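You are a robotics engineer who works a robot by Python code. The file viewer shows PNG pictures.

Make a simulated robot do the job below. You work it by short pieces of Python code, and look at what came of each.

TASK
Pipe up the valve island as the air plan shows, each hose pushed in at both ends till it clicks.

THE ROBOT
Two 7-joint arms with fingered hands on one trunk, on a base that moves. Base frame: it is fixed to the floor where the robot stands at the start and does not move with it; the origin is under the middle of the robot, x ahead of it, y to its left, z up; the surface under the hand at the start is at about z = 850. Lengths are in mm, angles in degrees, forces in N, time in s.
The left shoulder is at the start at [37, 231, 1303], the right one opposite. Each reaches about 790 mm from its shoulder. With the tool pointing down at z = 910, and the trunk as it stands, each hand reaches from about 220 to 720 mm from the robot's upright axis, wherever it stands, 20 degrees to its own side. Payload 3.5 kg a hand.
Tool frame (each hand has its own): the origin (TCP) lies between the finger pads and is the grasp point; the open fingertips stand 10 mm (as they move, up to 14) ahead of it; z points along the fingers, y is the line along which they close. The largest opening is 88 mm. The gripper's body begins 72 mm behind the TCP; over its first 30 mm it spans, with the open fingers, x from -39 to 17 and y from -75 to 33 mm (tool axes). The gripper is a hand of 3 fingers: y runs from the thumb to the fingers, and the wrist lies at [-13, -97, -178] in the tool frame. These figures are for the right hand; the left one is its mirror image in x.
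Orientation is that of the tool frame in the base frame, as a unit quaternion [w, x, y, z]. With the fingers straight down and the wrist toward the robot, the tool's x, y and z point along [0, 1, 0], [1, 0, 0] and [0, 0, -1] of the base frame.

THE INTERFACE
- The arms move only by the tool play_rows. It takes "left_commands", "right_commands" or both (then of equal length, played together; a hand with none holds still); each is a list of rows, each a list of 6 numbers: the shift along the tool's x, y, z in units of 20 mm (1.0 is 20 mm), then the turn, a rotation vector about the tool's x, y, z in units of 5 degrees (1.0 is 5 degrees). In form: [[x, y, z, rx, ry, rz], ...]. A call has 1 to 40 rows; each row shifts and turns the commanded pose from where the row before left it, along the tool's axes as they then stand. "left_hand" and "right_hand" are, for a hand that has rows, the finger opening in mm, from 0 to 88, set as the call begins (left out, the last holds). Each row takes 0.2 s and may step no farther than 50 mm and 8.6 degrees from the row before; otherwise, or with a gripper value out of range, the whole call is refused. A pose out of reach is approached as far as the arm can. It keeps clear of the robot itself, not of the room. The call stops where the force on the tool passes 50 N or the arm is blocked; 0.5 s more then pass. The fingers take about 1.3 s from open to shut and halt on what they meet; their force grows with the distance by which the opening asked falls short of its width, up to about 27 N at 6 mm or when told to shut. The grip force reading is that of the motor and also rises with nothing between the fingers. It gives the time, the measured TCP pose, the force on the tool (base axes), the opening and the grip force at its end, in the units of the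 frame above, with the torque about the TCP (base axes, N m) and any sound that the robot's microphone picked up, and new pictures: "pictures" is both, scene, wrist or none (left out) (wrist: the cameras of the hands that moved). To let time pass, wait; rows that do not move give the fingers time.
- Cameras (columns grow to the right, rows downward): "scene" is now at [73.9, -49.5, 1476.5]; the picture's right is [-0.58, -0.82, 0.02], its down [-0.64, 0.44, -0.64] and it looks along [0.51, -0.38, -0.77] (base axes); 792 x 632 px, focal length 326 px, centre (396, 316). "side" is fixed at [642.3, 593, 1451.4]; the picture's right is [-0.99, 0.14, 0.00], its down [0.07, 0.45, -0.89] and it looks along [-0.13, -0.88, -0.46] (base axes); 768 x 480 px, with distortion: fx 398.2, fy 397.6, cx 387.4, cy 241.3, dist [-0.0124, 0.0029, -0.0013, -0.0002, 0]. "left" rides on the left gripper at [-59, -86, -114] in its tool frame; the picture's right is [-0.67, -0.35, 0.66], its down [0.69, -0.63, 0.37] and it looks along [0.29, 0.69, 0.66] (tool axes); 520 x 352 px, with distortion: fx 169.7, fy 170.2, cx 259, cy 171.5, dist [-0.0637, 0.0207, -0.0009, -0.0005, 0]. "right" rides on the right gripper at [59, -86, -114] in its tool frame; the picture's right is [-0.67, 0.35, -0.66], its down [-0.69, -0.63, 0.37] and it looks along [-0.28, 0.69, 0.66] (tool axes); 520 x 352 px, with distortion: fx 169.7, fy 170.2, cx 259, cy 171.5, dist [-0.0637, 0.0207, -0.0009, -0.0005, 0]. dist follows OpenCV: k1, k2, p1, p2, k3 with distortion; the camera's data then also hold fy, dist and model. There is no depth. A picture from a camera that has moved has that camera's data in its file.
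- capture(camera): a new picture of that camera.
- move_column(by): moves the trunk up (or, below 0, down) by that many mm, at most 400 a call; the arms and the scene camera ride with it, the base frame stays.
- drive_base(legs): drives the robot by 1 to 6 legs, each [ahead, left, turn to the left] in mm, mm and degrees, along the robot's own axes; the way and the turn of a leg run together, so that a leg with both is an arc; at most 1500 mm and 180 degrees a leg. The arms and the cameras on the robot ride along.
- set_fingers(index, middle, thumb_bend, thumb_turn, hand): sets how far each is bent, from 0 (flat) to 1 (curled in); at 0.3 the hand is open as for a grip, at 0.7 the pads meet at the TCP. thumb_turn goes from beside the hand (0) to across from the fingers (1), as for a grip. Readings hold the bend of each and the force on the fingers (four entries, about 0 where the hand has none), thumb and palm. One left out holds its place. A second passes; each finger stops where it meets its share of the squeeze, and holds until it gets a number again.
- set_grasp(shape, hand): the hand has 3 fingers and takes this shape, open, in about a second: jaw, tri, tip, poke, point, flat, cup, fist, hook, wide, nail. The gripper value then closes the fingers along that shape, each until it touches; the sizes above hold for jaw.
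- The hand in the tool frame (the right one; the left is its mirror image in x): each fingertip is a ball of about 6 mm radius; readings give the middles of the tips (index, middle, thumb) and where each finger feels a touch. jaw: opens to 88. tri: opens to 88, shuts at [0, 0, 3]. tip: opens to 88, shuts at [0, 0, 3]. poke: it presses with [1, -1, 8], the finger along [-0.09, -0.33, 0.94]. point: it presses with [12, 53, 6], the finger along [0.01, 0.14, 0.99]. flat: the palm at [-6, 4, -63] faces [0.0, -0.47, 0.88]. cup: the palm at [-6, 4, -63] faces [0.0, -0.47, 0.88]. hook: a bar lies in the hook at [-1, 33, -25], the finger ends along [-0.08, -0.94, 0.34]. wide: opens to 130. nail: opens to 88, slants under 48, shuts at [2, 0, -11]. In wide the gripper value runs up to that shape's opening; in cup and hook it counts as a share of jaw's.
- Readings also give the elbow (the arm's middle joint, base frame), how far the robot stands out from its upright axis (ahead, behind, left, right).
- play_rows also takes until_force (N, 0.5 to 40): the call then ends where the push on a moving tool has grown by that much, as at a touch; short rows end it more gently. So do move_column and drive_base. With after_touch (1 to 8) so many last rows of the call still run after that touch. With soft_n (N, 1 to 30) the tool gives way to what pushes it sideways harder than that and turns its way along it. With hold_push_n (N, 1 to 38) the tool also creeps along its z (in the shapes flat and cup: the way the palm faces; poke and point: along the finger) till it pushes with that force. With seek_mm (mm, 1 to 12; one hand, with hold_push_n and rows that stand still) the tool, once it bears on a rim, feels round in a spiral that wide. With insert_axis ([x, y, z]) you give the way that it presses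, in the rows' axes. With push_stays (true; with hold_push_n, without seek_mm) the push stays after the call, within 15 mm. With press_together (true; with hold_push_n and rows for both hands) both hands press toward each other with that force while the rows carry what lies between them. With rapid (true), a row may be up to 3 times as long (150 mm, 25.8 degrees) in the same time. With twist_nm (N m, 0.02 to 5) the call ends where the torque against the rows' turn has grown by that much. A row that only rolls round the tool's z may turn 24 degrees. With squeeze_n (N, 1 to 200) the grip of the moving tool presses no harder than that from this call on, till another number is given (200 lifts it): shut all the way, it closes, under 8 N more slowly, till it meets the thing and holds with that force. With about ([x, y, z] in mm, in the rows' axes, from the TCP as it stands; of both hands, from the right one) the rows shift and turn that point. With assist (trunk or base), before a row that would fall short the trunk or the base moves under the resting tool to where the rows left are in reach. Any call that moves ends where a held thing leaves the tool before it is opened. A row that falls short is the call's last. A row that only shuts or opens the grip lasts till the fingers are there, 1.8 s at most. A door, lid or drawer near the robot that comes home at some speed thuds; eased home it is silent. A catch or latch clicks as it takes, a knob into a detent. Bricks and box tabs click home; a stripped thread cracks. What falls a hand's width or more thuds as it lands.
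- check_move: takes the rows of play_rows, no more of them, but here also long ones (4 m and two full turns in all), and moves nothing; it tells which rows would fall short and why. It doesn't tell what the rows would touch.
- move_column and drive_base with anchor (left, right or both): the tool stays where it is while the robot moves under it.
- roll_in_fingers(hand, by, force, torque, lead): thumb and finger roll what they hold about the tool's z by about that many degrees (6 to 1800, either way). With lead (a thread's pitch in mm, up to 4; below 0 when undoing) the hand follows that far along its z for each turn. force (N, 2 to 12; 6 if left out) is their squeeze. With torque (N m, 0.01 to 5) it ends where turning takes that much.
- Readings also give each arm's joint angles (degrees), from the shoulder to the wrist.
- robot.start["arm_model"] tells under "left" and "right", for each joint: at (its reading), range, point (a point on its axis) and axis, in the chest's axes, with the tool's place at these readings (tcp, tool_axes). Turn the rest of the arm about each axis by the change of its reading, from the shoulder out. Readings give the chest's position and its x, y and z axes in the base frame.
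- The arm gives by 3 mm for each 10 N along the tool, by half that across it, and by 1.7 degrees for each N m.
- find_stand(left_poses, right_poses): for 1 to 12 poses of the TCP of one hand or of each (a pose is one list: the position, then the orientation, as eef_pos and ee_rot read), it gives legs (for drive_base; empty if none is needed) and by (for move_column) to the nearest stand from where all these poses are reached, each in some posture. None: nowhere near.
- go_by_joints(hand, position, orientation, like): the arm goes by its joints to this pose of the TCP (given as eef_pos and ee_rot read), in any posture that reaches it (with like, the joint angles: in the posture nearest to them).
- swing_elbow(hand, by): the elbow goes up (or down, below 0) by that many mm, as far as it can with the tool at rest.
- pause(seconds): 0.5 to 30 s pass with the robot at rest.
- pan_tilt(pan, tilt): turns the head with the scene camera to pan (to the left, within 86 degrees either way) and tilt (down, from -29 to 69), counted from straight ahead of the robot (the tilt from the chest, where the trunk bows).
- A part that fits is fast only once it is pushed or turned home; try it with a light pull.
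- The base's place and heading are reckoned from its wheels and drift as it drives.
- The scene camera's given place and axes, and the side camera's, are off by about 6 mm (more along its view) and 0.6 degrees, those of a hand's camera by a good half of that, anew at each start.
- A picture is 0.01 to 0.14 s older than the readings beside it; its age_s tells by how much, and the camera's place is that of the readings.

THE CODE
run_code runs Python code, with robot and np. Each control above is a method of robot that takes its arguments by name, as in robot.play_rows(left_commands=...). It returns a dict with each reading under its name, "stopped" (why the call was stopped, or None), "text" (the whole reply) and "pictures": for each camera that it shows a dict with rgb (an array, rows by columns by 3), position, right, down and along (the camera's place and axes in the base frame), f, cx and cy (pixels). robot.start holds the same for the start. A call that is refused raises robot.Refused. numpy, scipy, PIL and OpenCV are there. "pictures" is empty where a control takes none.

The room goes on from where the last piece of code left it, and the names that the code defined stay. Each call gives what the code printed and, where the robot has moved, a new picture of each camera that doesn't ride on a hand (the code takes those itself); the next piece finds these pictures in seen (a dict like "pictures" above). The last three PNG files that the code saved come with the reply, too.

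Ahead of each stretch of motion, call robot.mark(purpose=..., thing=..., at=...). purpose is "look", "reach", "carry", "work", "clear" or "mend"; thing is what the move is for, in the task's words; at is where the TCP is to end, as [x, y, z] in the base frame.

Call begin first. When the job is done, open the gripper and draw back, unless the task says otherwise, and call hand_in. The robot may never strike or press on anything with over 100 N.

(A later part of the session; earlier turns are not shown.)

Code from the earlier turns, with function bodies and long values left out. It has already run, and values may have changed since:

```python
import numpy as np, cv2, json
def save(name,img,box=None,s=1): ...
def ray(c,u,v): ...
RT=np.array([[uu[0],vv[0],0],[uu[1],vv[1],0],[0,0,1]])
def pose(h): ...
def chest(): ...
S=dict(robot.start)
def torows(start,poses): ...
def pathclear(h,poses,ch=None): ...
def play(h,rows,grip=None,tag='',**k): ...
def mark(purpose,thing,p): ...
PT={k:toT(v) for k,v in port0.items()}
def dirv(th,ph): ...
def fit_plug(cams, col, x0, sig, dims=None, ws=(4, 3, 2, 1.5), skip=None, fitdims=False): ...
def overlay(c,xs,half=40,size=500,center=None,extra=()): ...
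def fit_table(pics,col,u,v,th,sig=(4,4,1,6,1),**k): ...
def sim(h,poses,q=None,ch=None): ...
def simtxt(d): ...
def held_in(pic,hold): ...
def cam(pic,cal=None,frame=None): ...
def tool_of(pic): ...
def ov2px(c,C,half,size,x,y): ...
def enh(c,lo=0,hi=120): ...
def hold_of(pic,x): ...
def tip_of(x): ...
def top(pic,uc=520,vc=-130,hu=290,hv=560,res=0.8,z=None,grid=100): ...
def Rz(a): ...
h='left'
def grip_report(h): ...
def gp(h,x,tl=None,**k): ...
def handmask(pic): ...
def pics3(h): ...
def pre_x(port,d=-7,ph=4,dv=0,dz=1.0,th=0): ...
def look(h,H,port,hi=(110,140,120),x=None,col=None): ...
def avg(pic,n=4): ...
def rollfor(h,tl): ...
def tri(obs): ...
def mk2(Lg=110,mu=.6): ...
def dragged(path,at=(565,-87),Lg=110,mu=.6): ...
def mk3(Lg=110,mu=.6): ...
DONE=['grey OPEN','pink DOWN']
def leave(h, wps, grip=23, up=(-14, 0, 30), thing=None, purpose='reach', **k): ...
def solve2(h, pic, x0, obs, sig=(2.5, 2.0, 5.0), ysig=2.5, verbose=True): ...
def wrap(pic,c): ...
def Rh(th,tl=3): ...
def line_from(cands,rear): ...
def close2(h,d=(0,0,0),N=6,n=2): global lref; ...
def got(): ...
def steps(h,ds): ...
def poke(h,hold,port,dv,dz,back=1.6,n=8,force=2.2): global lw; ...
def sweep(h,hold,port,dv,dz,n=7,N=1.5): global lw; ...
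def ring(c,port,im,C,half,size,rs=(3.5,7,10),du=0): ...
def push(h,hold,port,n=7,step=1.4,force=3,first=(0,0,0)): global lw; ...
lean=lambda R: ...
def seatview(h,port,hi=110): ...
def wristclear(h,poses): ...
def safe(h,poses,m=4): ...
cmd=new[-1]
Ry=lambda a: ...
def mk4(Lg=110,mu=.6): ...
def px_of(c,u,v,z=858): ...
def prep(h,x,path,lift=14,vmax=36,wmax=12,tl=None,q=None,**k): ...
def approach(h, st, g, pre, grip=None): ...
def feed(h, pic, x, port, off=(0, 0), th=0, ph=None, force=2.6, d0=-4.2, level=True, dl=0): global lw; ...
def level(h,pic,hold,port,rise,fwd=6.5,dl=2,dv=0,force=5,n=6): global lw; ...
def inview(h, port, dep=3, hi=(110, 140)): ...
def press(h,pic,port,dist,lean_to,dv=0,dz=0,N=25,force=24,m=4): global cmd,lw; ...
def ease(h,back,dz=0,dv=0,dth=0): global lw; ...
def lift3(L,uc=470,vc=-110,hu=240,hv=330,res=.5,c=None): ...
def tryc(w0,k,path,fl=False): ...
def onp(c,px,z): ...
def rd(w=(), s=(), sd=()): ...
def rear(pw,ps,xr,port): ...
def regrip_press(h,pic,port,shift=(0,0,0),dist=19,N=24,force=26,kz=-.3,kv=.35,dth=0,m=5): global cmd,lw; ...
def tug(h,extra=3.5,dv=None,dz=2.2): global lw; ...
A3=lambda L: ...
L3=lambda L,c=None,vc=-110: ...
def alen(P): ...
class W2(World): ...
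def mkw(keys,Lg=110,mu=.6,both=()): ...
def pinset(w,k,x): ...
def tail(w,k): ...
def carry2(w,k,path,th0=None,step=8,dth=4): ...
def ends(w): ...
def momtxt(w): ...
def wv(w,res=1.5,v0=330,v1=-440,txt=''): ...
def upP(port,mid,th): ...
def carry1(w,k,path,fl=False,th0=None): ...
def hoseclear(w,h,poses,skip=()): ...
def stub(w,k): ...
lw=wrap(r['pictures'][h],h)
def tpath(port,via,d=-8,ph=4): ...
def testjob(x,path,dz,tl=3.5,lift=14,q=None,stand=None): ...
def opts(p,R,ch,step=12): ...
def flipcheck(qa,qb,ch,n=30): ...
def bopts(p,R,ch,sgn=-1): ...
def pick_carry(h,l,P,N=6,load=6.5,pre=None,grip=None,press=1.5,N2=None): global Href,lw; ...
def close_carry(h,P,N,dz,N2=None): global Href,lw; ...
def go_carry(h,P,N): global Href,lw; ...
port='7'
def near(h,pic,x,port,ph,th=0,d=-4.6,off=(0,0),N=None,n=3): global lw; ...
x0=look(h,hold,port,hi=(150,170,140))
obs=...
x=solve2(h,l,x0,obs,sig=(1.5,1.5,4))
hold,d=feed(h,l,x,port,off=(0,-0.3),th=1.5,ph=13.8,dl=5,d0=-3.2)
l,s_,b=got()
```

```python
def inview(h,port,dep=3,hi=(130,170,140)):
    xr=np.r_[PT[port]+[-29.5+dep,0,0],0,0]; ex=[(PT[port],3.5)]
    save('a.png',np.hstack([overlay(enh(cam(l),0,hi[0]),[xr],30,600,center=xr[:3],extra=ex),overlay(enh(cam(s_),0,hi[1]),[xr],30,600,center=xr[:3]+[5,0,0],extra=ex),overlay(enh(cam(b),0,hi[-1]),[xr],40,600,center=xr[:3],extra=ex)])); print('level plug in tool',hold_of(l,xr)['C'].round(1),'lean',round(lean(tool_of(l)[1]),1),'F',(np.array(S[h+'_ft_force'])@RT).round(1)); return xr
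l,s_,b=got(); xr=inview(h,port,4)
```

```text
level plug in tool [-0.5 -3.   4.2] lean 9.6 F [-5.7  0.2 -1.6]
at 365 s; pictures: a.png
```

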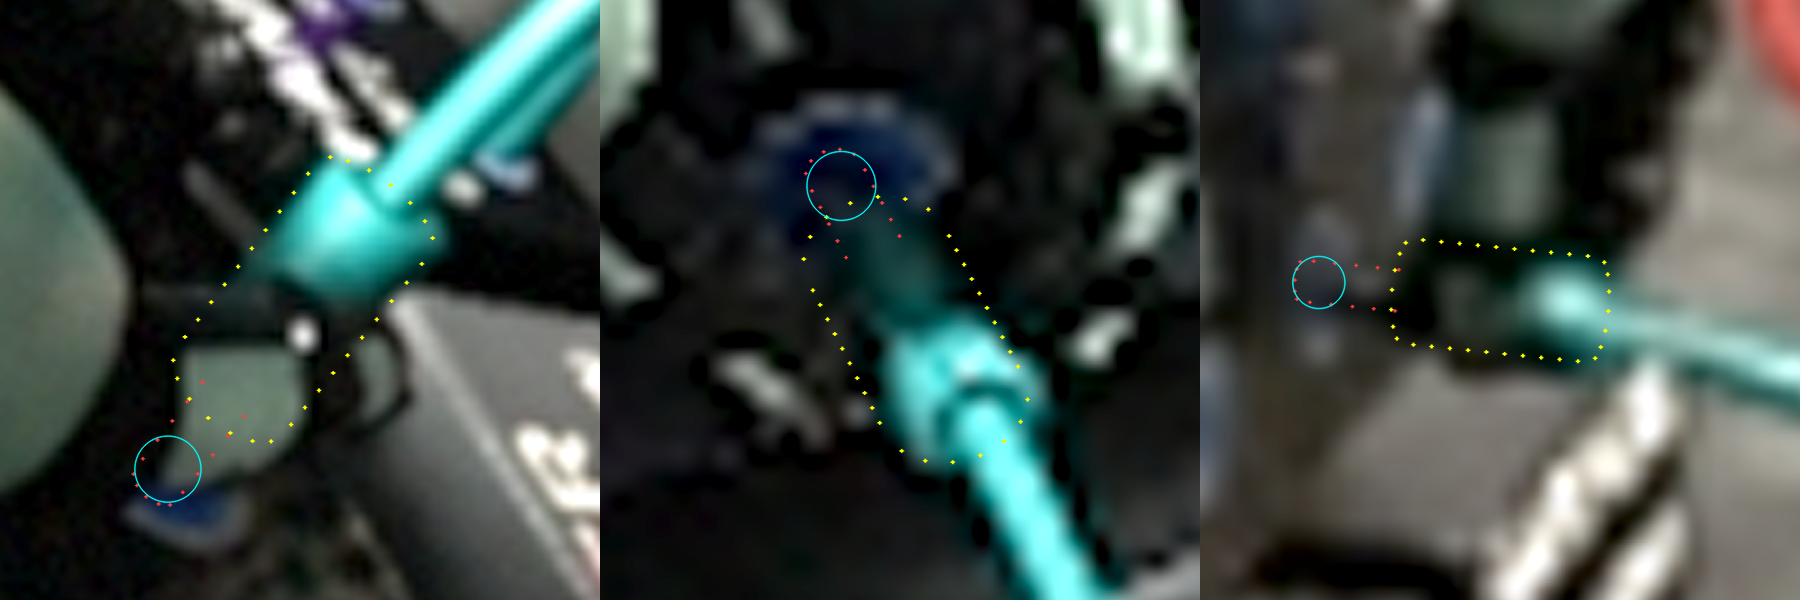

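```python
def rear(pw,ps,xr,port,pb=None):
    cl,cs,cb=cam(l),cam(s_),cam(b); ob=[(cl,np.array(ov2px(cl,xr[:3],30,600,*pw))),(cs,np.array(ov2px(cs,xr[:3]+[5,0,0],30,600,ps[0]-600,ps[1])))]
    if pb: ob.append((cb,np.array(ov2px(cb,xr[:3],40,600,pb[0]-1200,pb[1]))))
    A=np.zeros((3,3)); B=np.zeros(3)
    for (c,px),wt in zip(ob,(1,.7,.35)):
        d=np.ravel(ray(c,*px)); d/=np.linalg.norm(d); M=(np.eye(3)-np.outer(d,d))*wt; A+=M; B+=M@c['position']
    X=np.linalg.solve(A,B); d=X-PT[port]; print('rear-port',d.round(1),'depth past rim',round(42.5+d[0],1),'yaw',round(np.degrees(-d[1]/41),1),'pitch',round(np.degrees(-d[2]/41),1),'centre in tool',hold_of(l,np.r_[X+(PT[port]-X)/np.linalg.norm(d)*13,0,0])['C'].round(1)); return d
rear((386,203),(978,412),xr,port); rear((386,203),(978,412),xr,port,(1600,325))
```

```text
rear-port [-38.   -1.6  -2.8] depth past rim 4.5 yaw 2.3 pitch 4.0 centre in tool [-0.3 -1.9  6.1]
rear-port [-38.3  -1.6  -2.7] depth past rim 4.2 yaw 2.2 pitch 3.7 centre in tool [-0.6 -1.9  6. ]
at 365 s; pictures: none, as the robot has not moved
```

```python
def press2(h,pic,port,dist,dl=2,dv=4,dz=0,N=22,force=24,dth=0,m=3):
    global lw,cmd
    st=tool_of(pic); n=int(np.ceil(dist/3.6)); fs=[(0.0,.35)]+[((i+1)/n,min(1,.35+.65*(i+1)/min(n,2.5))) for i in range(n)]
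    for dl in np.arange(dl,16,.5):
        new=[(st[0]+np.array([dist*f,dv*g,dz*g]),Ry(dl*(.3*g+.7*f))@Rz(dth*g)@st[1]) for f,g in fs]
        chk=[(p-[max(0,p[0]-691),0,0],R) for p,R in new]; wc=wristclear(h,new); c=pathclear(h,chk)[0]
        if wc>=4 and (c[0]>=m or c[1]=='low'): break
    else: print('NOT CLEAR',wc,c); return None
    print('  lean +',dl,'wrist',round(wc,1),c)
    r=play(h,torows(st,new),until_force=force,squeeze_n=N,grip=0,pictures='wrist'); cmd=new[-1]; lw=wrap(r['pictures'][h],h); grip_report(h)
    print('heard',r.get('heard'),'F',(np.array(S[h+'_ft_force'])@RT).round(1),'M',(np.array(S[h+'_moment'])@RT*1000).round(),'moved',(pose(h)[0]-st[0]).round(1)); return r.get('heard')
hd=press2(h,l,port,10,dl=2,dv=4.2,dz=0.3,N=22,force=13,dth=-2)
```

```text
lean + 2.0 wrist 73.2 (3, 'island', 4)
left T [ 689.3 -229.9 1034.8] q [ 42.  73. -46.  72. 122. -57. -43.] elbow [ 480.   72. 1257.] F [-11.1  -2.3   3.7] w 3.1 gf 21.8 t 366.7
   {'left_touch': [[-6.4, 5.9, 4.4], [10.3, 5.9, 7.5], [-3.2, -6.2, 4.1]], "left joints allow a turn about the tool's z of": [60.0, -20.0]}
  F [14.4, 9.5, 19.9] tips [[-5.2, 9.5, 4.2], [10.4, 7.1, 3.8], [-3.0, -9.0, 2.6]] touch-tip [[-1.2, -3.6, 0.2], [-0.1, -1.2, 3.7], [-0.2, 2.8, 1.5]]
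heard None F [-11.1  -2.3   3.7] M [-64.  70.   0.] moved [7.3 4.  2.6]
at 367 s; pictures: scene, side
```

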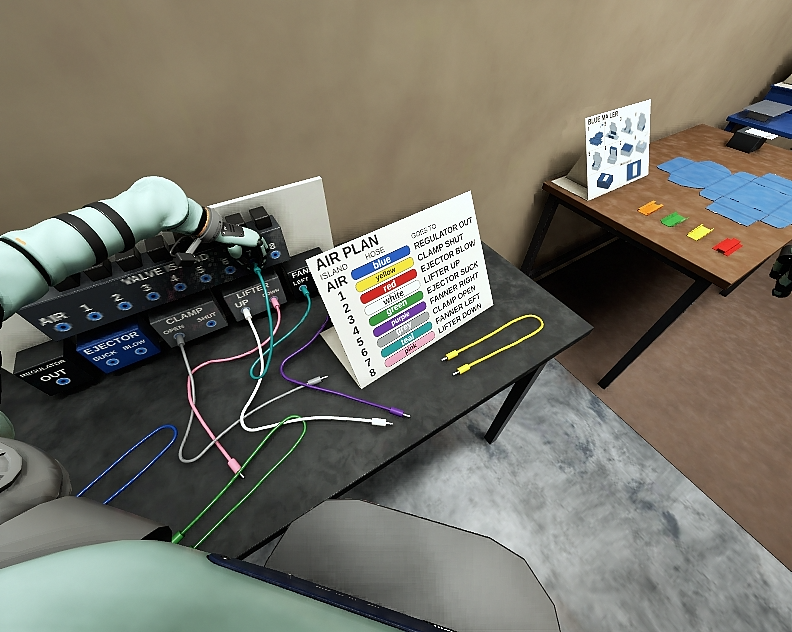

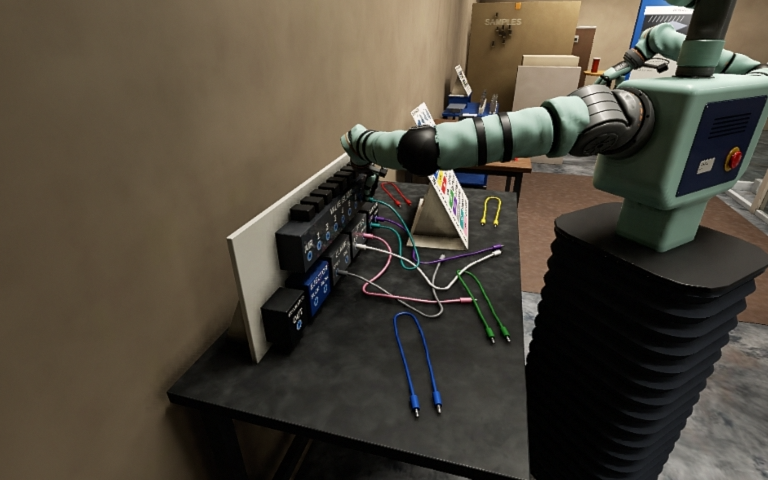

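```python
l,s_,b=got(); xr=inview(h,port,9)
```

```text
level plug in tool [-3.2 -0.3  7.4] lean 11.6 F [-11.1  -2.3   3.7]
at 367 s; pictures: a.png
```

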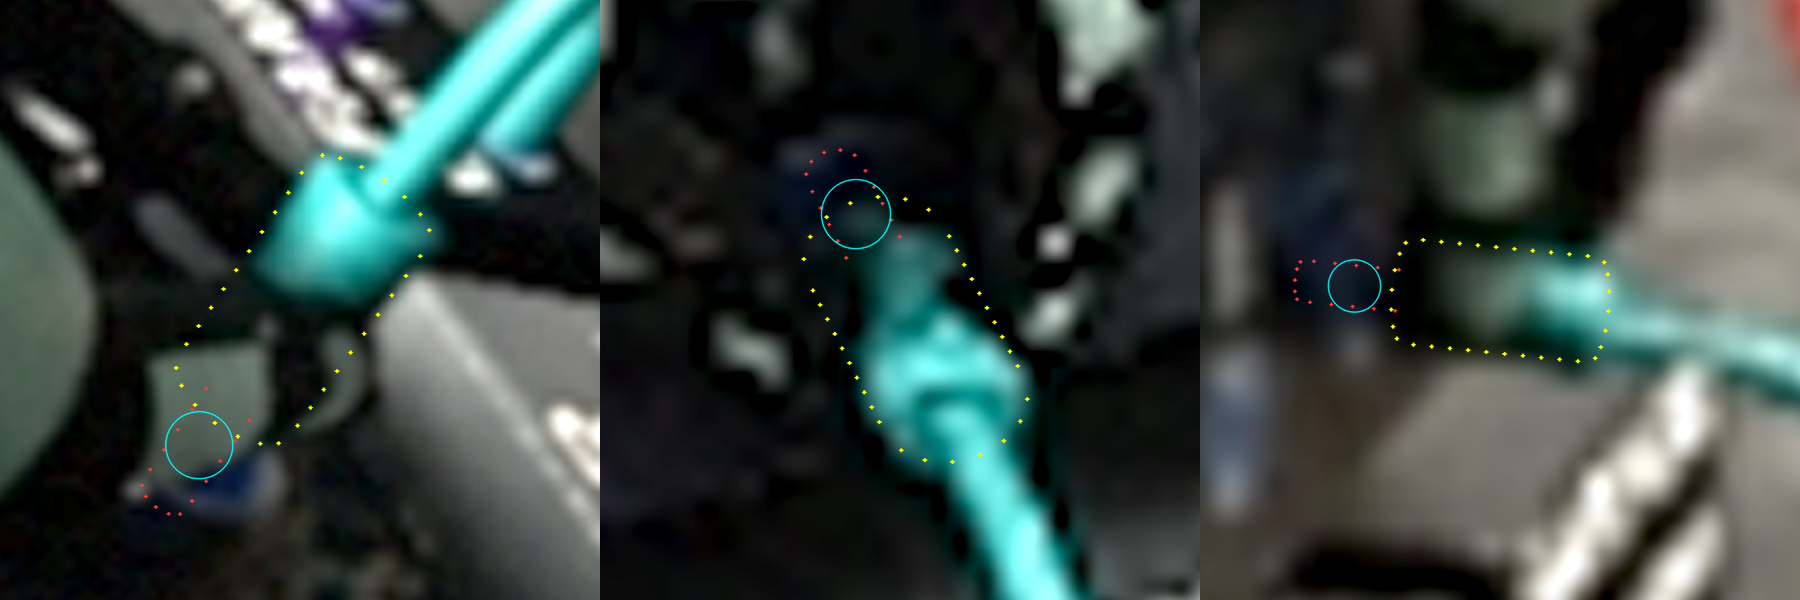

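```python
rear((378,203),(955,418),xr,port,(1612,322)); ease(h,7.0,dz=-2.4,dv=-3.6,dth=0)
l,s_,b=pics3(h); xr=inview(h,port,8)
```

```text
rear-port [-34.4   0.4  -0.9] depth past rim 8.1 yaw -0.6 pitch 1.3 centre in tool [-4.2 -0.5  7.8]
left T [ 681.  -231.5 1029.7] q [ 41.  74. -46.  76. 119. -55. -40.] elbow [ 480.   79. 1259.] F [-0.3 -0.3 -0.3] w 19.9 gf 0.1 t 368.0
   {"left joints allow a turn about the tool's z of": [70.0, -20.0]}
  F [0.0, 0.0, 0.0] tips [[-4.6, 15.0, 4.3], [10.3, 15.7, 2.6], [-0.8, -17.1, 2.2]] touch-tip [None, None, None]
level plug in tool [ 4.1 -1.8  3.9] lean 11.7 F [-0.3 -0.3 -0.3]
at 368 s; pictures: scene, side, a.png
```

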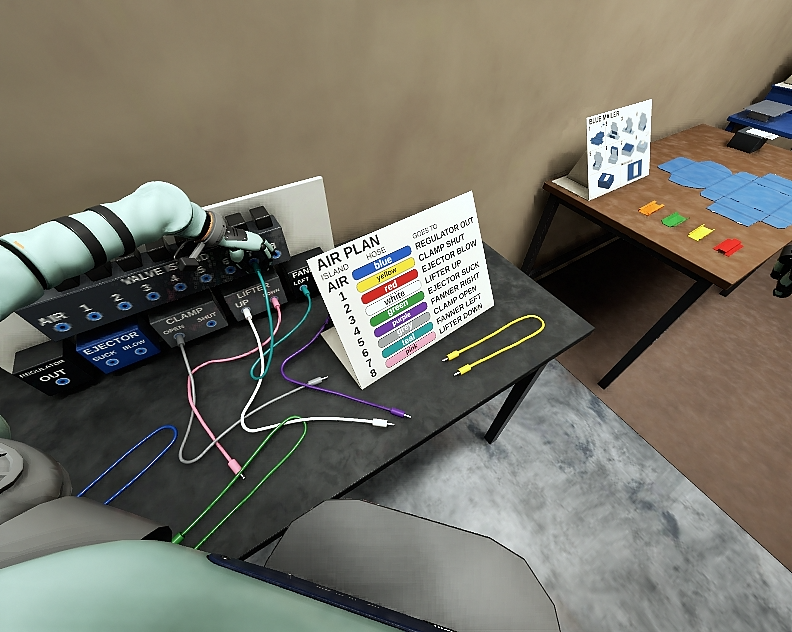

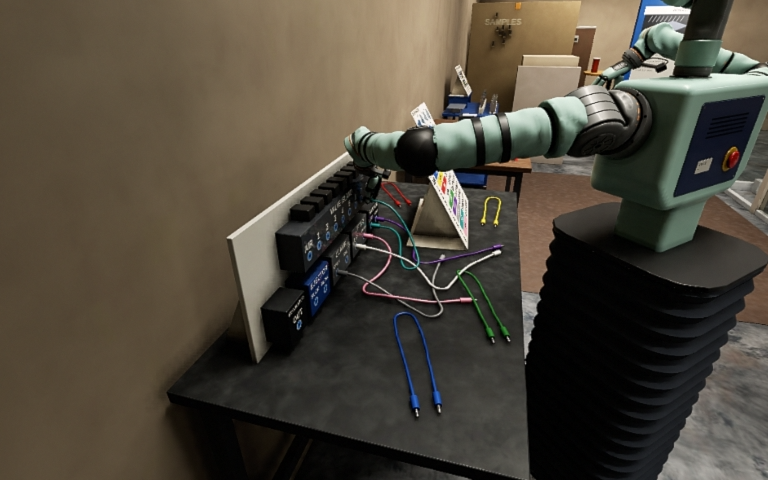

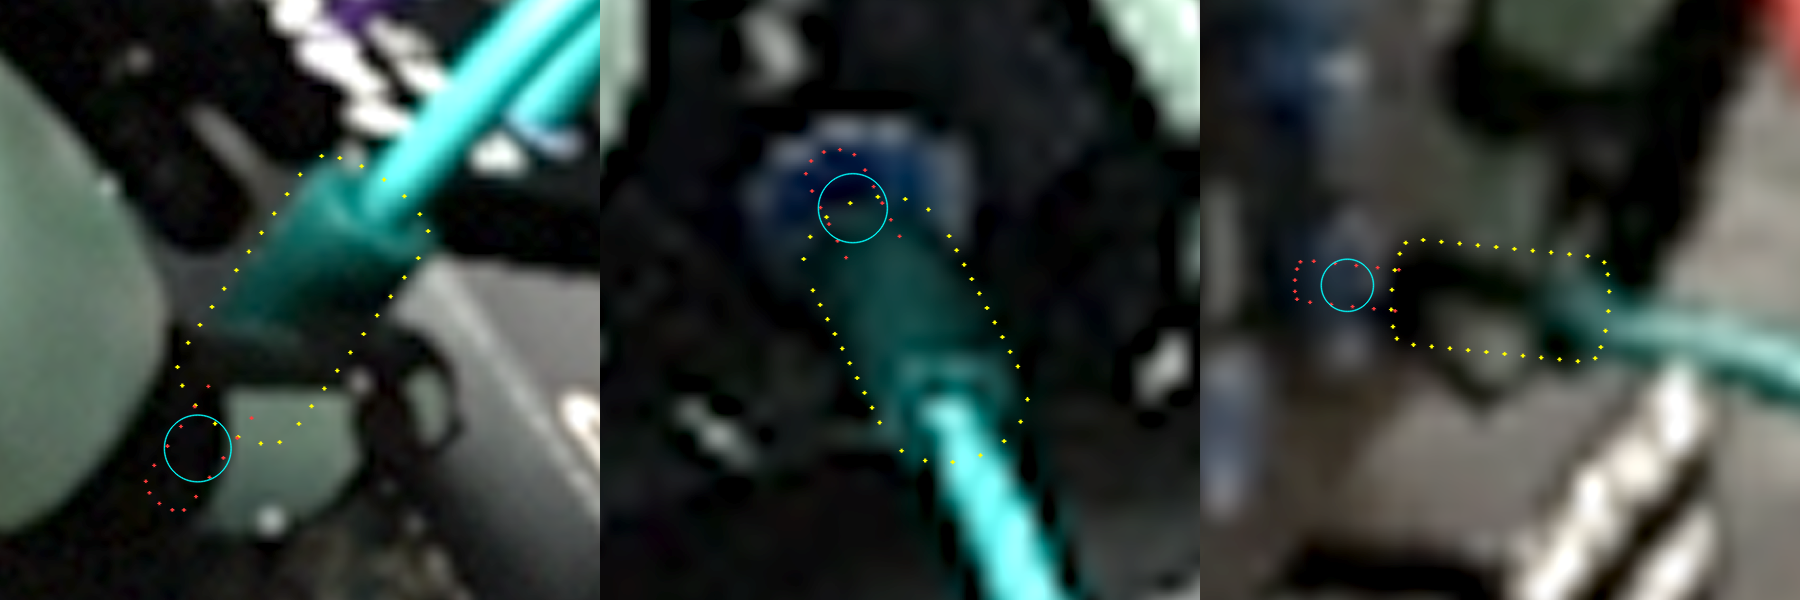

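```python
def regrip_press(h,pic,port,shift=(0,0,0),dist=19,N=24,force=26,kz=-.3,kv=.3,dth=0,m=5):
    global lw,cmd
    sg=1 if h=='left' else -1
    st=tool_of(pic); p1=st[0]+np.array(shift,float); n=int(np.ceil(dist/3.9)); ds=[dist*(i+1)/n for i in range(n)]; R1=Rz(dth)@st[1]
    for dl in np.arange(0,12,.5):
        new=[(p1,Ry(dl*.2)@R1),(p1,Ry(dl*.4)@R1),(p1+[.6,0,0],Ry(dl*.4)@R1)]+[(p1+[d,sg*kv*min(d,11),kz*min(d,9)],Ry(dl*(.4+.6*d/dist))@R1) for d in ds]
        c=pathclear(h,[(p-[max(0,p[0]-692),0,0],R) for p,R in new])[0]
        if wristclear(h,new)>=m and (c[0]>=4 or c[1]=='low'): break
    else: print('NOT CLEAR',c); return None
    print('  lean +',dl,'wrist',round(wristclear(h,new),1),c)
    r=play(h,torows(st,new),grip=0,squeeze_n=N,until_force=force,pictures='wrist'); cmd=new[-1]; lw=wrap(r['pictures'][h],h); grip_report(h)
    print('heard',r.get('heard'),'F',(np.array(S[h+'_ft_force'])@RT).round(1),'M',(np.array(S[h+'_moment'])@RT*1000).round(),'moved',(pose(h)[0]-st[0]).round(1)); return r.get('heard')
rear((369,213),(945,405),xr,port,(1598,325))
hd=regrip_press(h,l,port,shift=(-.3,0,-1.8),dist=16,kv=.25)
if hd: F=tug(h,6.5,dv=-2.7); seatview(h,port,130); grip_report(h)
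```

```text
rear-port [-34.1   0.7  -0.6] depth past rim 8.4 yaw -1.0 pitch 0.8 centre in tool [ 4.4 -2.2  4.4]
  lean + 2.5 wrist 67.2 (4, 'island', 4)
left T [ 693.2 -231.4 1025.6] q [ 41.  72. -45.  73. 118. -54. -44.] elbow [ 479.   76. 1254.] F [-11.3  -3.4   0.1] w 8.0 gf 23.8 t 370.1
   {'left_touch': [[-2.6, 4.7, -0.3], [9.6, 5.2, 2.3], [-0.4, -8.6, -0.9]], "left joints allow a turn about the tool's z of": [60.0, -20.0], 'heard': 'snap'}
  F [13.1, 9.8, 17.5] tips [[-3.4, 7.2, 2.7], [8.5, 7.9, 2.2], [-1.7, -9.2, 1.4]] touch-tip [[0.8, -2.5, -3.0], [1.1, -2.7, 0.1], [1.3, 0.6, -2.3]]
heard snap F [-11.3  -3.4   0.1] M [   2.  -54. -130.] moved [11.7  0.9 -5.4]
left T [ 689.1 -228.9 1025.6] q [ 40.  74. -46.  77. 116. -52. -41.] elbow [ 479.   82. 1261.] F [12.  -1.5  0.6] w 7.3 gf 24.4 t 371.1
   {'left_mean force': [9.66, -5.56, -0.1], 'left_touch': [[-4.5, 4.0, -0.3], [9.6, 5.4, 1.7], [0.2, -7.9, -1.5]], 'right_mean force': [0.49, 0.54, -0.23], "left joints allow a turn about the tool's z of": [80.0, -20.0]}
  pull [11.1 -1.2 -0.1] None
  F [12.0, 9.0, 19.4] tips [[-5.8, 6.3, 1.7], [8.5, 7.9, 2.2], [1.8, -11.4, -0.3]] touch-tip [[1.3, -2.3, -2.0], [1.1, -2.5, -0.5], [-1.6, 3.5, -1.2]]
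at 371 s; pictures: scene, side, b.png
```

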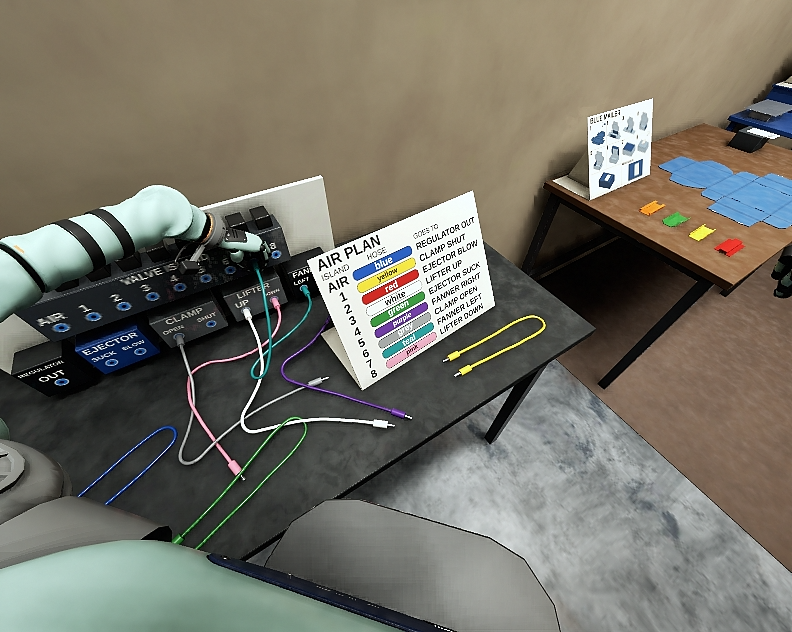

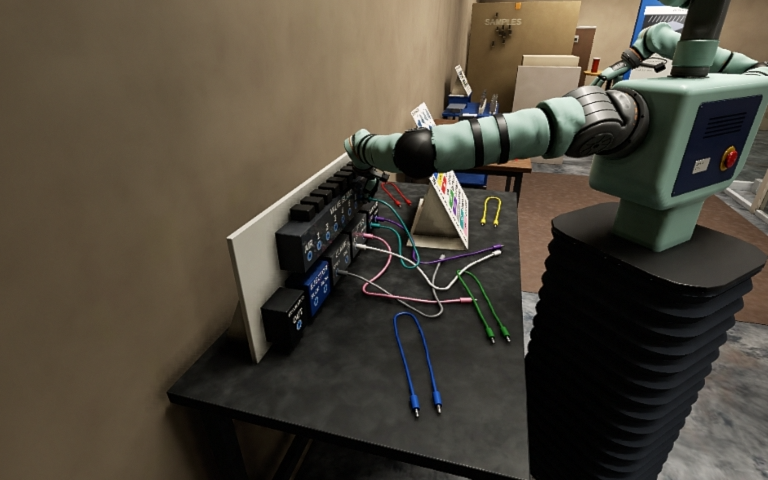

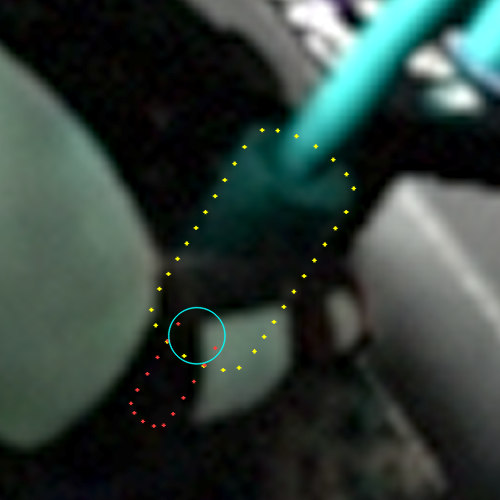

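```python
DONE.append('teal 7'); l,s_,b=got(); save('a.png',top(s_,uc=480,vc=-110,hu=250,hv=330,res=0.5))
xp=fit_table([s_,b],'purple',302,-369,-135); xw=fit_table([s_],'white',307,-316,-120,sig=(6,6,.1,10,.1)); xg=fit_table([s_],'grey',459,-240,-90,sig=(6,6,.1,10,.1)); print(xp.round(1),xw.round(1),xg.round(1),chest()[0].round(1))
```

```text
[ 308.8 -358.4  857.9 -142.6   -0.2    7.    26. ] [ 310.  -316.1  858.  -130.     0.     7.    26. ] [ 466.  -241.1  858.   -93.1   -0.     7.    26. ] [  -8.7 -137.  1305.2]
at 371 s; pictures: a.png
```

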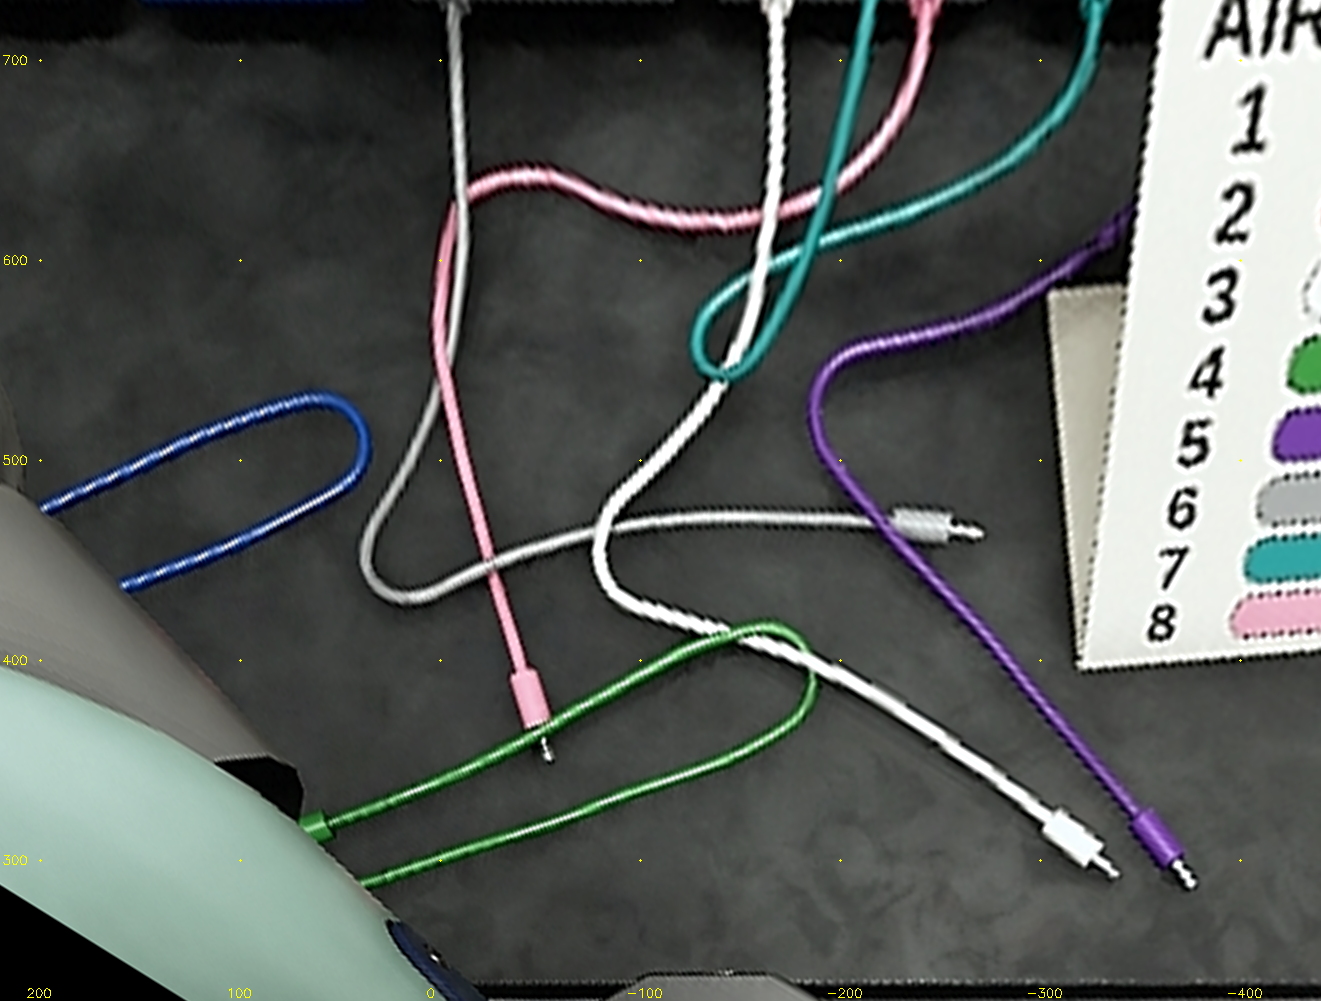

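```python
THING='purple hose, end for port 5'; port='5'; TL2=8; RL2=-1.5
xp=np.array([308.8,-358.4,858,-142,0]); g=gp(h,xp,TL2,roll=RL2); hov=(g[0]+5*dirv(-142,0)+[0,0,28],g[1])
rows,poses,ok=leave(h,[(np.array([590,-205,1075.]),Rh(-15,10)),(np.array([440,-190,1020.]),Rh(-70,8)),(np.array([325,-290,935.]),Rh(-125,8)),hov],up=(-14,4,32),vmax=60,wmax=13)
print(pathclear(h,[g]),pathclear(h,poses))
via=[(315,-300,915,-125,0),(380,-205,1000,-80,0),(510,-150,1045,-28,0),(580,-135,1042,-10,0)]
ch,ps=testjob(xp,tpath(port,via,d=-12,ph=0),0,tl=TL2); print(simtxt(sim(h,poses+ps)),pathclear(h,ps))
```

```text
15 rows;  | err 0.000 arm 51(row 11) hand 14 self 135 limit 25 q4min 67 q6min 51 dq 12 end [55, 22, -69, 68, 134, -120, -95] (14, 'island', 4)
((5, 'plan', 9), (5, 'plan', 9)) ((14, 'island', 4), (23, 'plan', 9))
err 0.000 arm 51(row 11) hand 6 self 118 limit 24 q4min 63 q6min 41 dq 13 end [22, 89, -37, 87, 131, -48, -46] ((7, 'plan', 9), (27, 'island', 4))
at 371 s; pictures: none, as the robot has not moved
```

```python
TL2=6.5; RL2=-1.2; g=gp(h,xp,TL2,roll=RL2); hov=(g[0]+5*dirv(-142,0)+[0,0,28],g[1])
rows,poses,ok=leave(h,[(np.array([590,-205,1075.]),Rh(-15,10)),(np.array([440,-190,1020.]),Rh(-70,8)),(np.array([325,-290,935.]),Rh(-125,7)),hov],up=(-14,4,32),vmax=60,wmax=13)
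if ok and safe(h,poses):
    mark('reach',THING,g[0]); r=play(h,rows,grip=22,rapid=True,pictures='wrist'); lw=wrap(r['pictures'][h],h); grip_report(h); print((pose(h)[0]-hov[0]).round(1))
```

```text
15 rows;  | err 0.000 arm 52(row 11) hand 14 self 135 limit 25 q4min 67 q6min 51 dq 12 end [55, 22, -70, 68, 134, -120, -93] (14, 'island', 4)
  clear (14, 'island', 4) wrist 76.5 
left T [ 302.1 -359.   891.9] q [  55.   22.  -70.   68.  134. -121.  -93.] elbow [ 404. -162. 1152.] F [ 0.9 -0.5 -0.2] w 22.8 gf 0.1 t 376.9
   {"left joints allow a turn about the tool's z of": [120.0, -220.0]}
  F [0.1, 0.1, 0.0] tips [[-5.5, 17.6, 3.2], [9.4, 16.3, 3.1], [-0.3, -18.8, 2.4]] touch-tip [None, None, None]
[-6.5 -1.4  2.6]
at 377 s; pictures: scene, side
```

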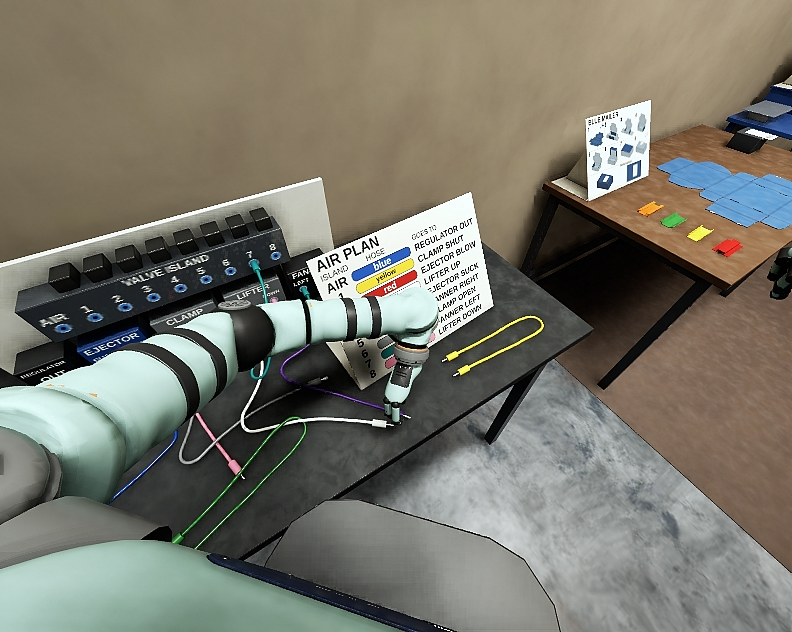

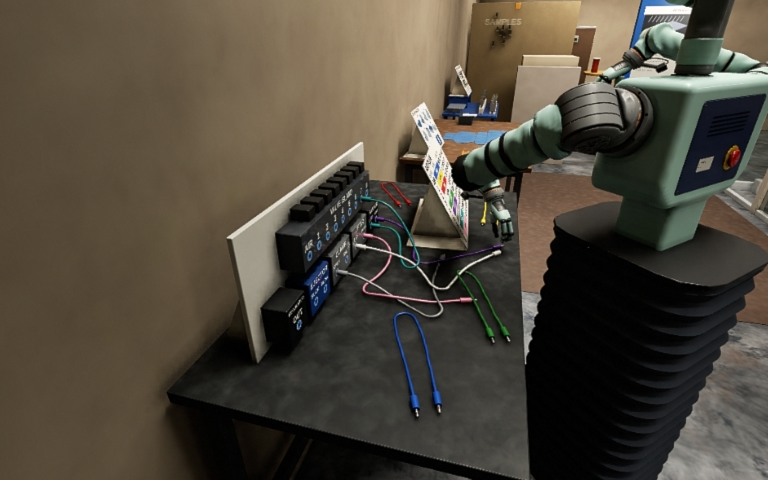

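```python
def hoverfit(col,x,z=858,ph=0,hi=(150,200),cams=None):
    xf=np.array(fit_plug([cam(l)],col,[x[0],x[1],z,x[3],ph],(4,4,.05,6,.1),skip=handmask(l))[:5]); print('wrist fit',xf.round(1))
    tp=np.array(S[h+'_fingertips']); g=gp(h,xf,TL2,roll=RL2); land=[(g[0]+g[1]@t,6) for t in tp]
    save('a.png',np.hstack([overlay(enh(cam(l),0,hi[0]),[xf],45,700,center=xf[:3],extra=land),overlay(enh(cam(cams or s_),0,hi[1]),[xf],45,700,center=xf[:3],extra=land)])); return xf
l,s_,b=got(); xp2=hoverfit('purple',xp)
```

```text
wrist fit [ 308.7 -356.9  858.  -142.5   -0. ]
at 377 s; pictures: a.png
```

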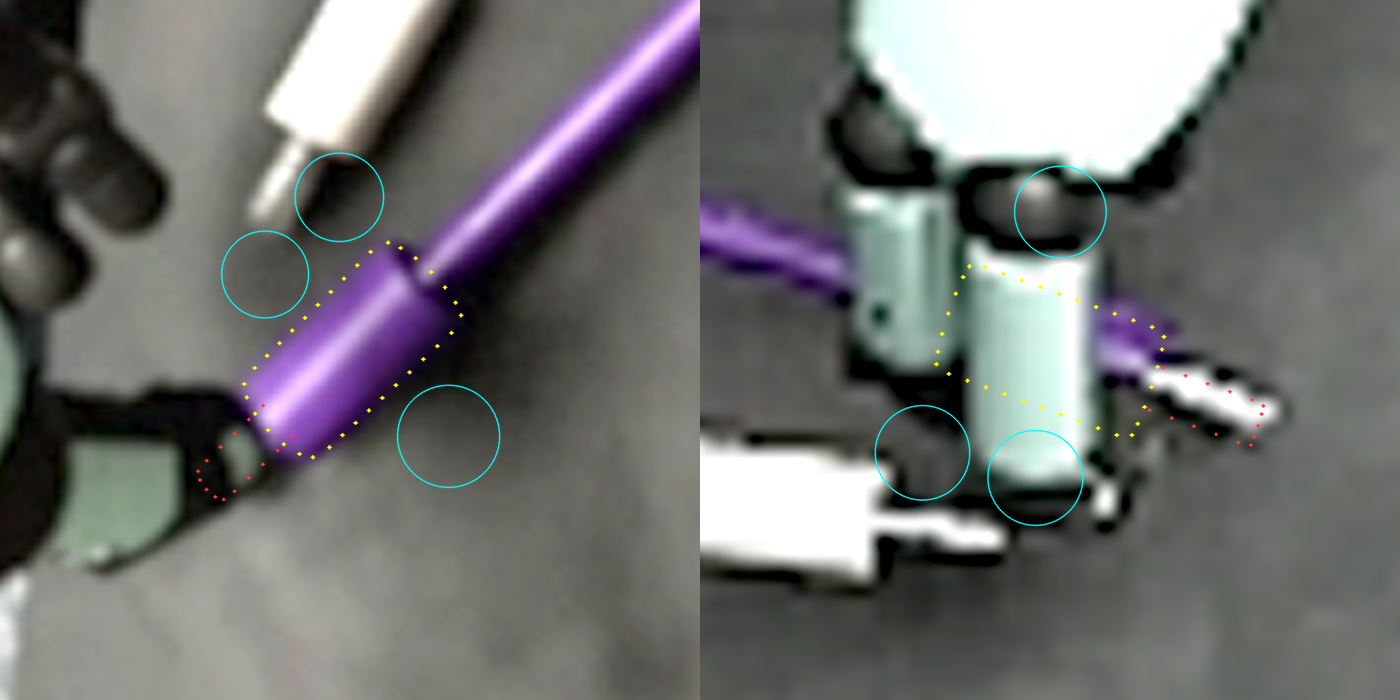

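```python
xp=xp2+[0,-.6,0,0,0]; a=dirv(xp[3],0)
def tpath(port,via,d=-9,ph=-1,dz=-2.5): v=PT[port][1]; return via+[(635,v,1032,-2,ph),pre_x(port,d=d,th=0,ph=ph,dz=dz)]
P=prep(h,xp,tpath(port,via),tl=TL2,roll=RL2,vmax=60,wmax=14,lift=16); g=P['g']
if P['ok']: print(pick_carry(h,l,P,6,6.3,pre=[g[0]+12*a+[0,0,12],g[0]+12*a+[0,0,1.6],g[0]+5*a+[0,0,1.2],g[0]+[0,0,1.2]],N2=8))
```

```text
14 rows err 0.000 arm 54(row 6) hand 8 self 123 limit 25 q4min 61 q6min 44 dq 14 end [24, 86, -38, 82, 135, -52, -48] (9, 'plan', 9) wrist 73.1 lean 5.5 OK
left T [ 311.6 -354.   860.1] q [  52.   20.  -69.   63.  129. -119.  -99.] elbow [ 390. -156. 1137.] F [0.1 0.3 4.2] w 23.0 gf 0.0 t 380.7
   {'left_touch': [[-8.2, 17.1, 10.0], None, None], "left joints allow a turn about the tool's z of": [120.0, -220.0], 'a touch in row 15; it went on from row 17': ''}
  F [4.3, 0.0, 0.0] tips [[-5.5, 17.6, 3.2], [9.4, 16.3, 3.1], [-0.3, -18.8, 2.4]] touch-tip [[-2.7, -0.5, 6.8], None, None]
  off [-0.9 -0.4 -1.2]
left T [ 311.7 -353.9  862.2] q [  52.   20.  -69.   62.  129. -119.  -99.] elbow [ 391. -160. 1139.] F [-1.1  1.2  8.1] w 10.0 gf 5.9 t 381.8
   {'left_mean force': [-0.86, 3.08, 9.15], 'left_touch': [[-7.5, 10.0, 10.9], [8.6, 3.9, 4.8], [-0.4, -9.8, 3.7]], 'right_mean force': [-0.04, -0.07, 0.2], "left joints allow a turn about the tool's z of": [120.0, -220.0]}
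  F [8.9, 0.6, 1.7] tips [[-4.5, 10.7, 4.2], [8.7, 9.7, 3.6], [-0.2, -14.2, 2.4]] touch-tip [[-3.0, -0.7, 6.7], [-0.1, -5.8, 1.2], [-0.2, 4.4, 1.3]]
left T [ 665.1 -130.9 1027.6] q [ 22.  86. -36.  82. 135. -53. -48.] elbow [ 451.  154. 1287.] F [-0.5  0.1  0.3] w 6.8 gf 5.2 t 385.2
   {'left_touch': [[-5.3, 6.1, 4.9], [7.6, 3.9, 2.4], [-0.1, -7.6, 4.3]], "left joints allow a turn about the tool's z of": [200.0, -20.0]}
  F [3.3, 3.1, 6.1] tips [[-5.5, 8.9, 3.4], [9.3, 8.0, 3.4], [-1.0, -12.1, 2.8]] touch-tip [[0.2, -2.8, 1.5], [-1.7, -4.1, -1.0], [0.9, 4.5, 1.5]]
True
at 385 s; pictures: scene, side
```

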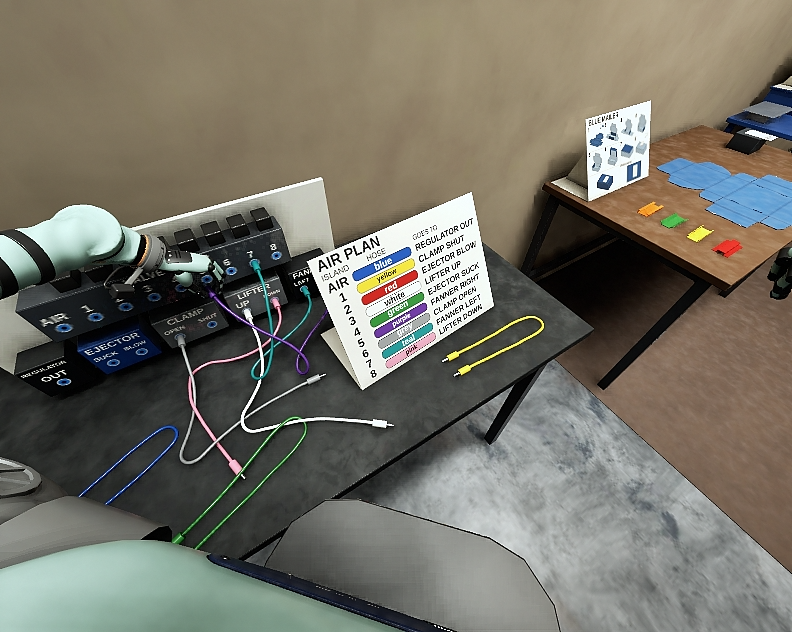

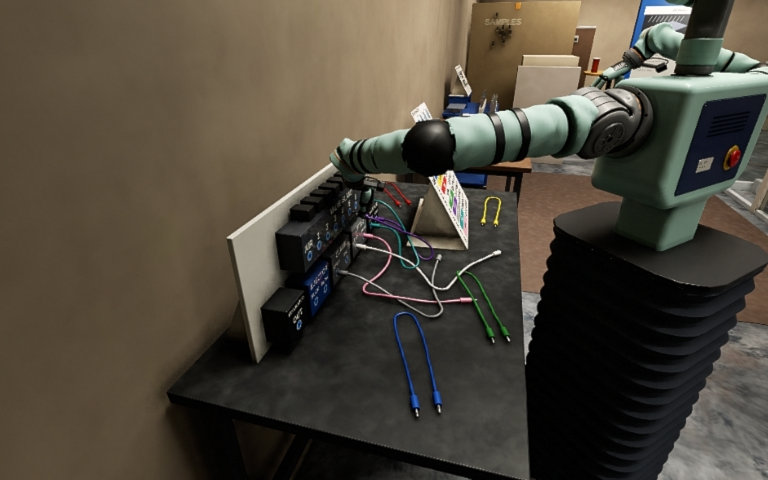

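```python
l,s_,b=got(); H=P['H']; x0=look(h,H,port,hi=(120,140,130))
```

```text
nominal [ 670.9 -130.  1025.4    0.1   -1. ] tip [-9.1  1.  -3. ]
at 385 s; pictures: a.png, b.png
```

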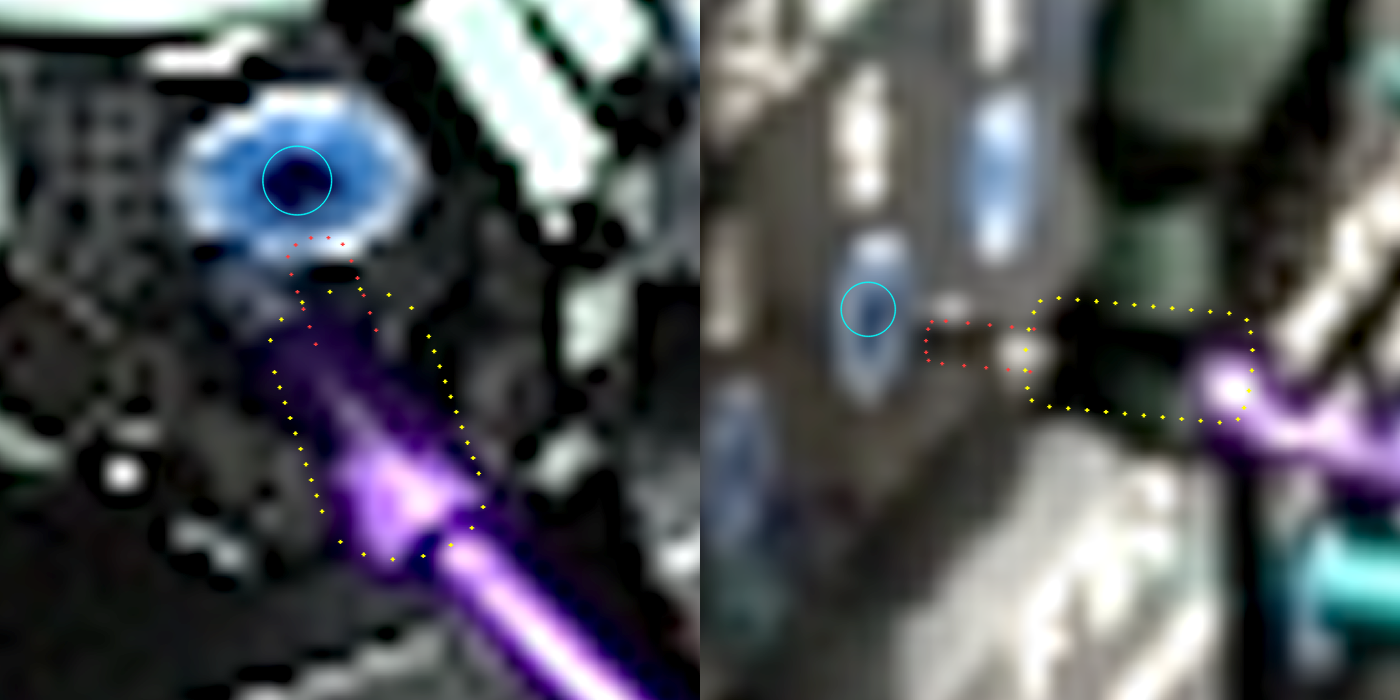

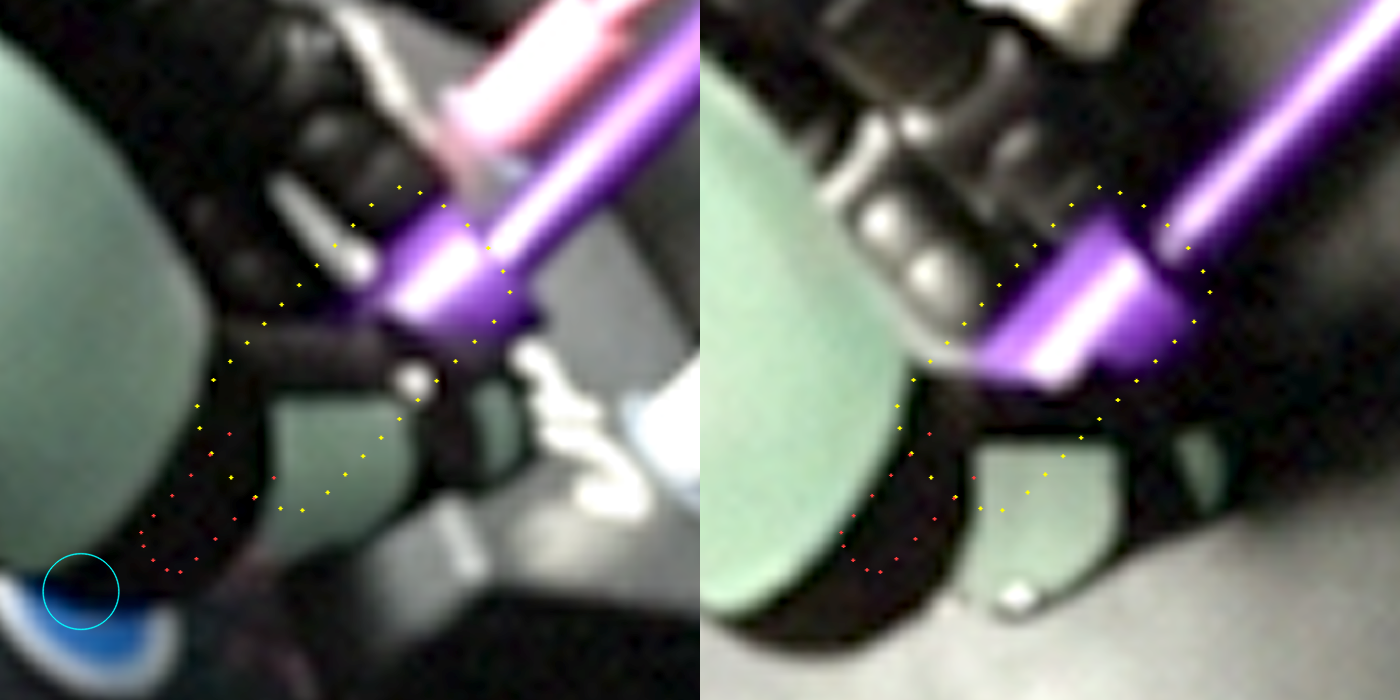

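```python
obs=rd(w=[('pt',492,260,-13,.5),('ln',545,205,1.2)],s=[('pt',440,540,-13,.7),('ln',328,385,.7),('ln',245,292,.8)],sd=[('ln',250,312,1.2),('ln',320,350,1.2),('pt',538,415,-13,1.5)])
x=solve2(h,l,x0,obs,sig=(3.5,2.5,15),ysig=7); print('tip',(tip_of(x)-PT[port]).round(1),'hold',hold_of(l,x)['C'].round(1),'lean',lean(tool_of(l)[1])); look(h,H,port,hi=(120,110,130),x=x)
```

```text
x [ 670.  -128.3 1023.4   11.5   17.9] d [-0.9  1.8 -2.  11.5 18.9] tip sd [0.6 0.6 1.1] res [-0.2 -0.8  1.3 -0.8  1.  -0.3 -0.   0.2 -0.3  0.5  1.  -0.7  0.7 -0.9 -0.  -0.3]
tip [-11.9   8.1   4. ] hold [ 3.9 -2.4  4.7] lean 5.508266909846975
nominal [ 670.9 -130.  1025.4    0.1   -1. ] tip [-9.1  1.  -3. ]
at 385 s; pictures: a.png, b.png
```

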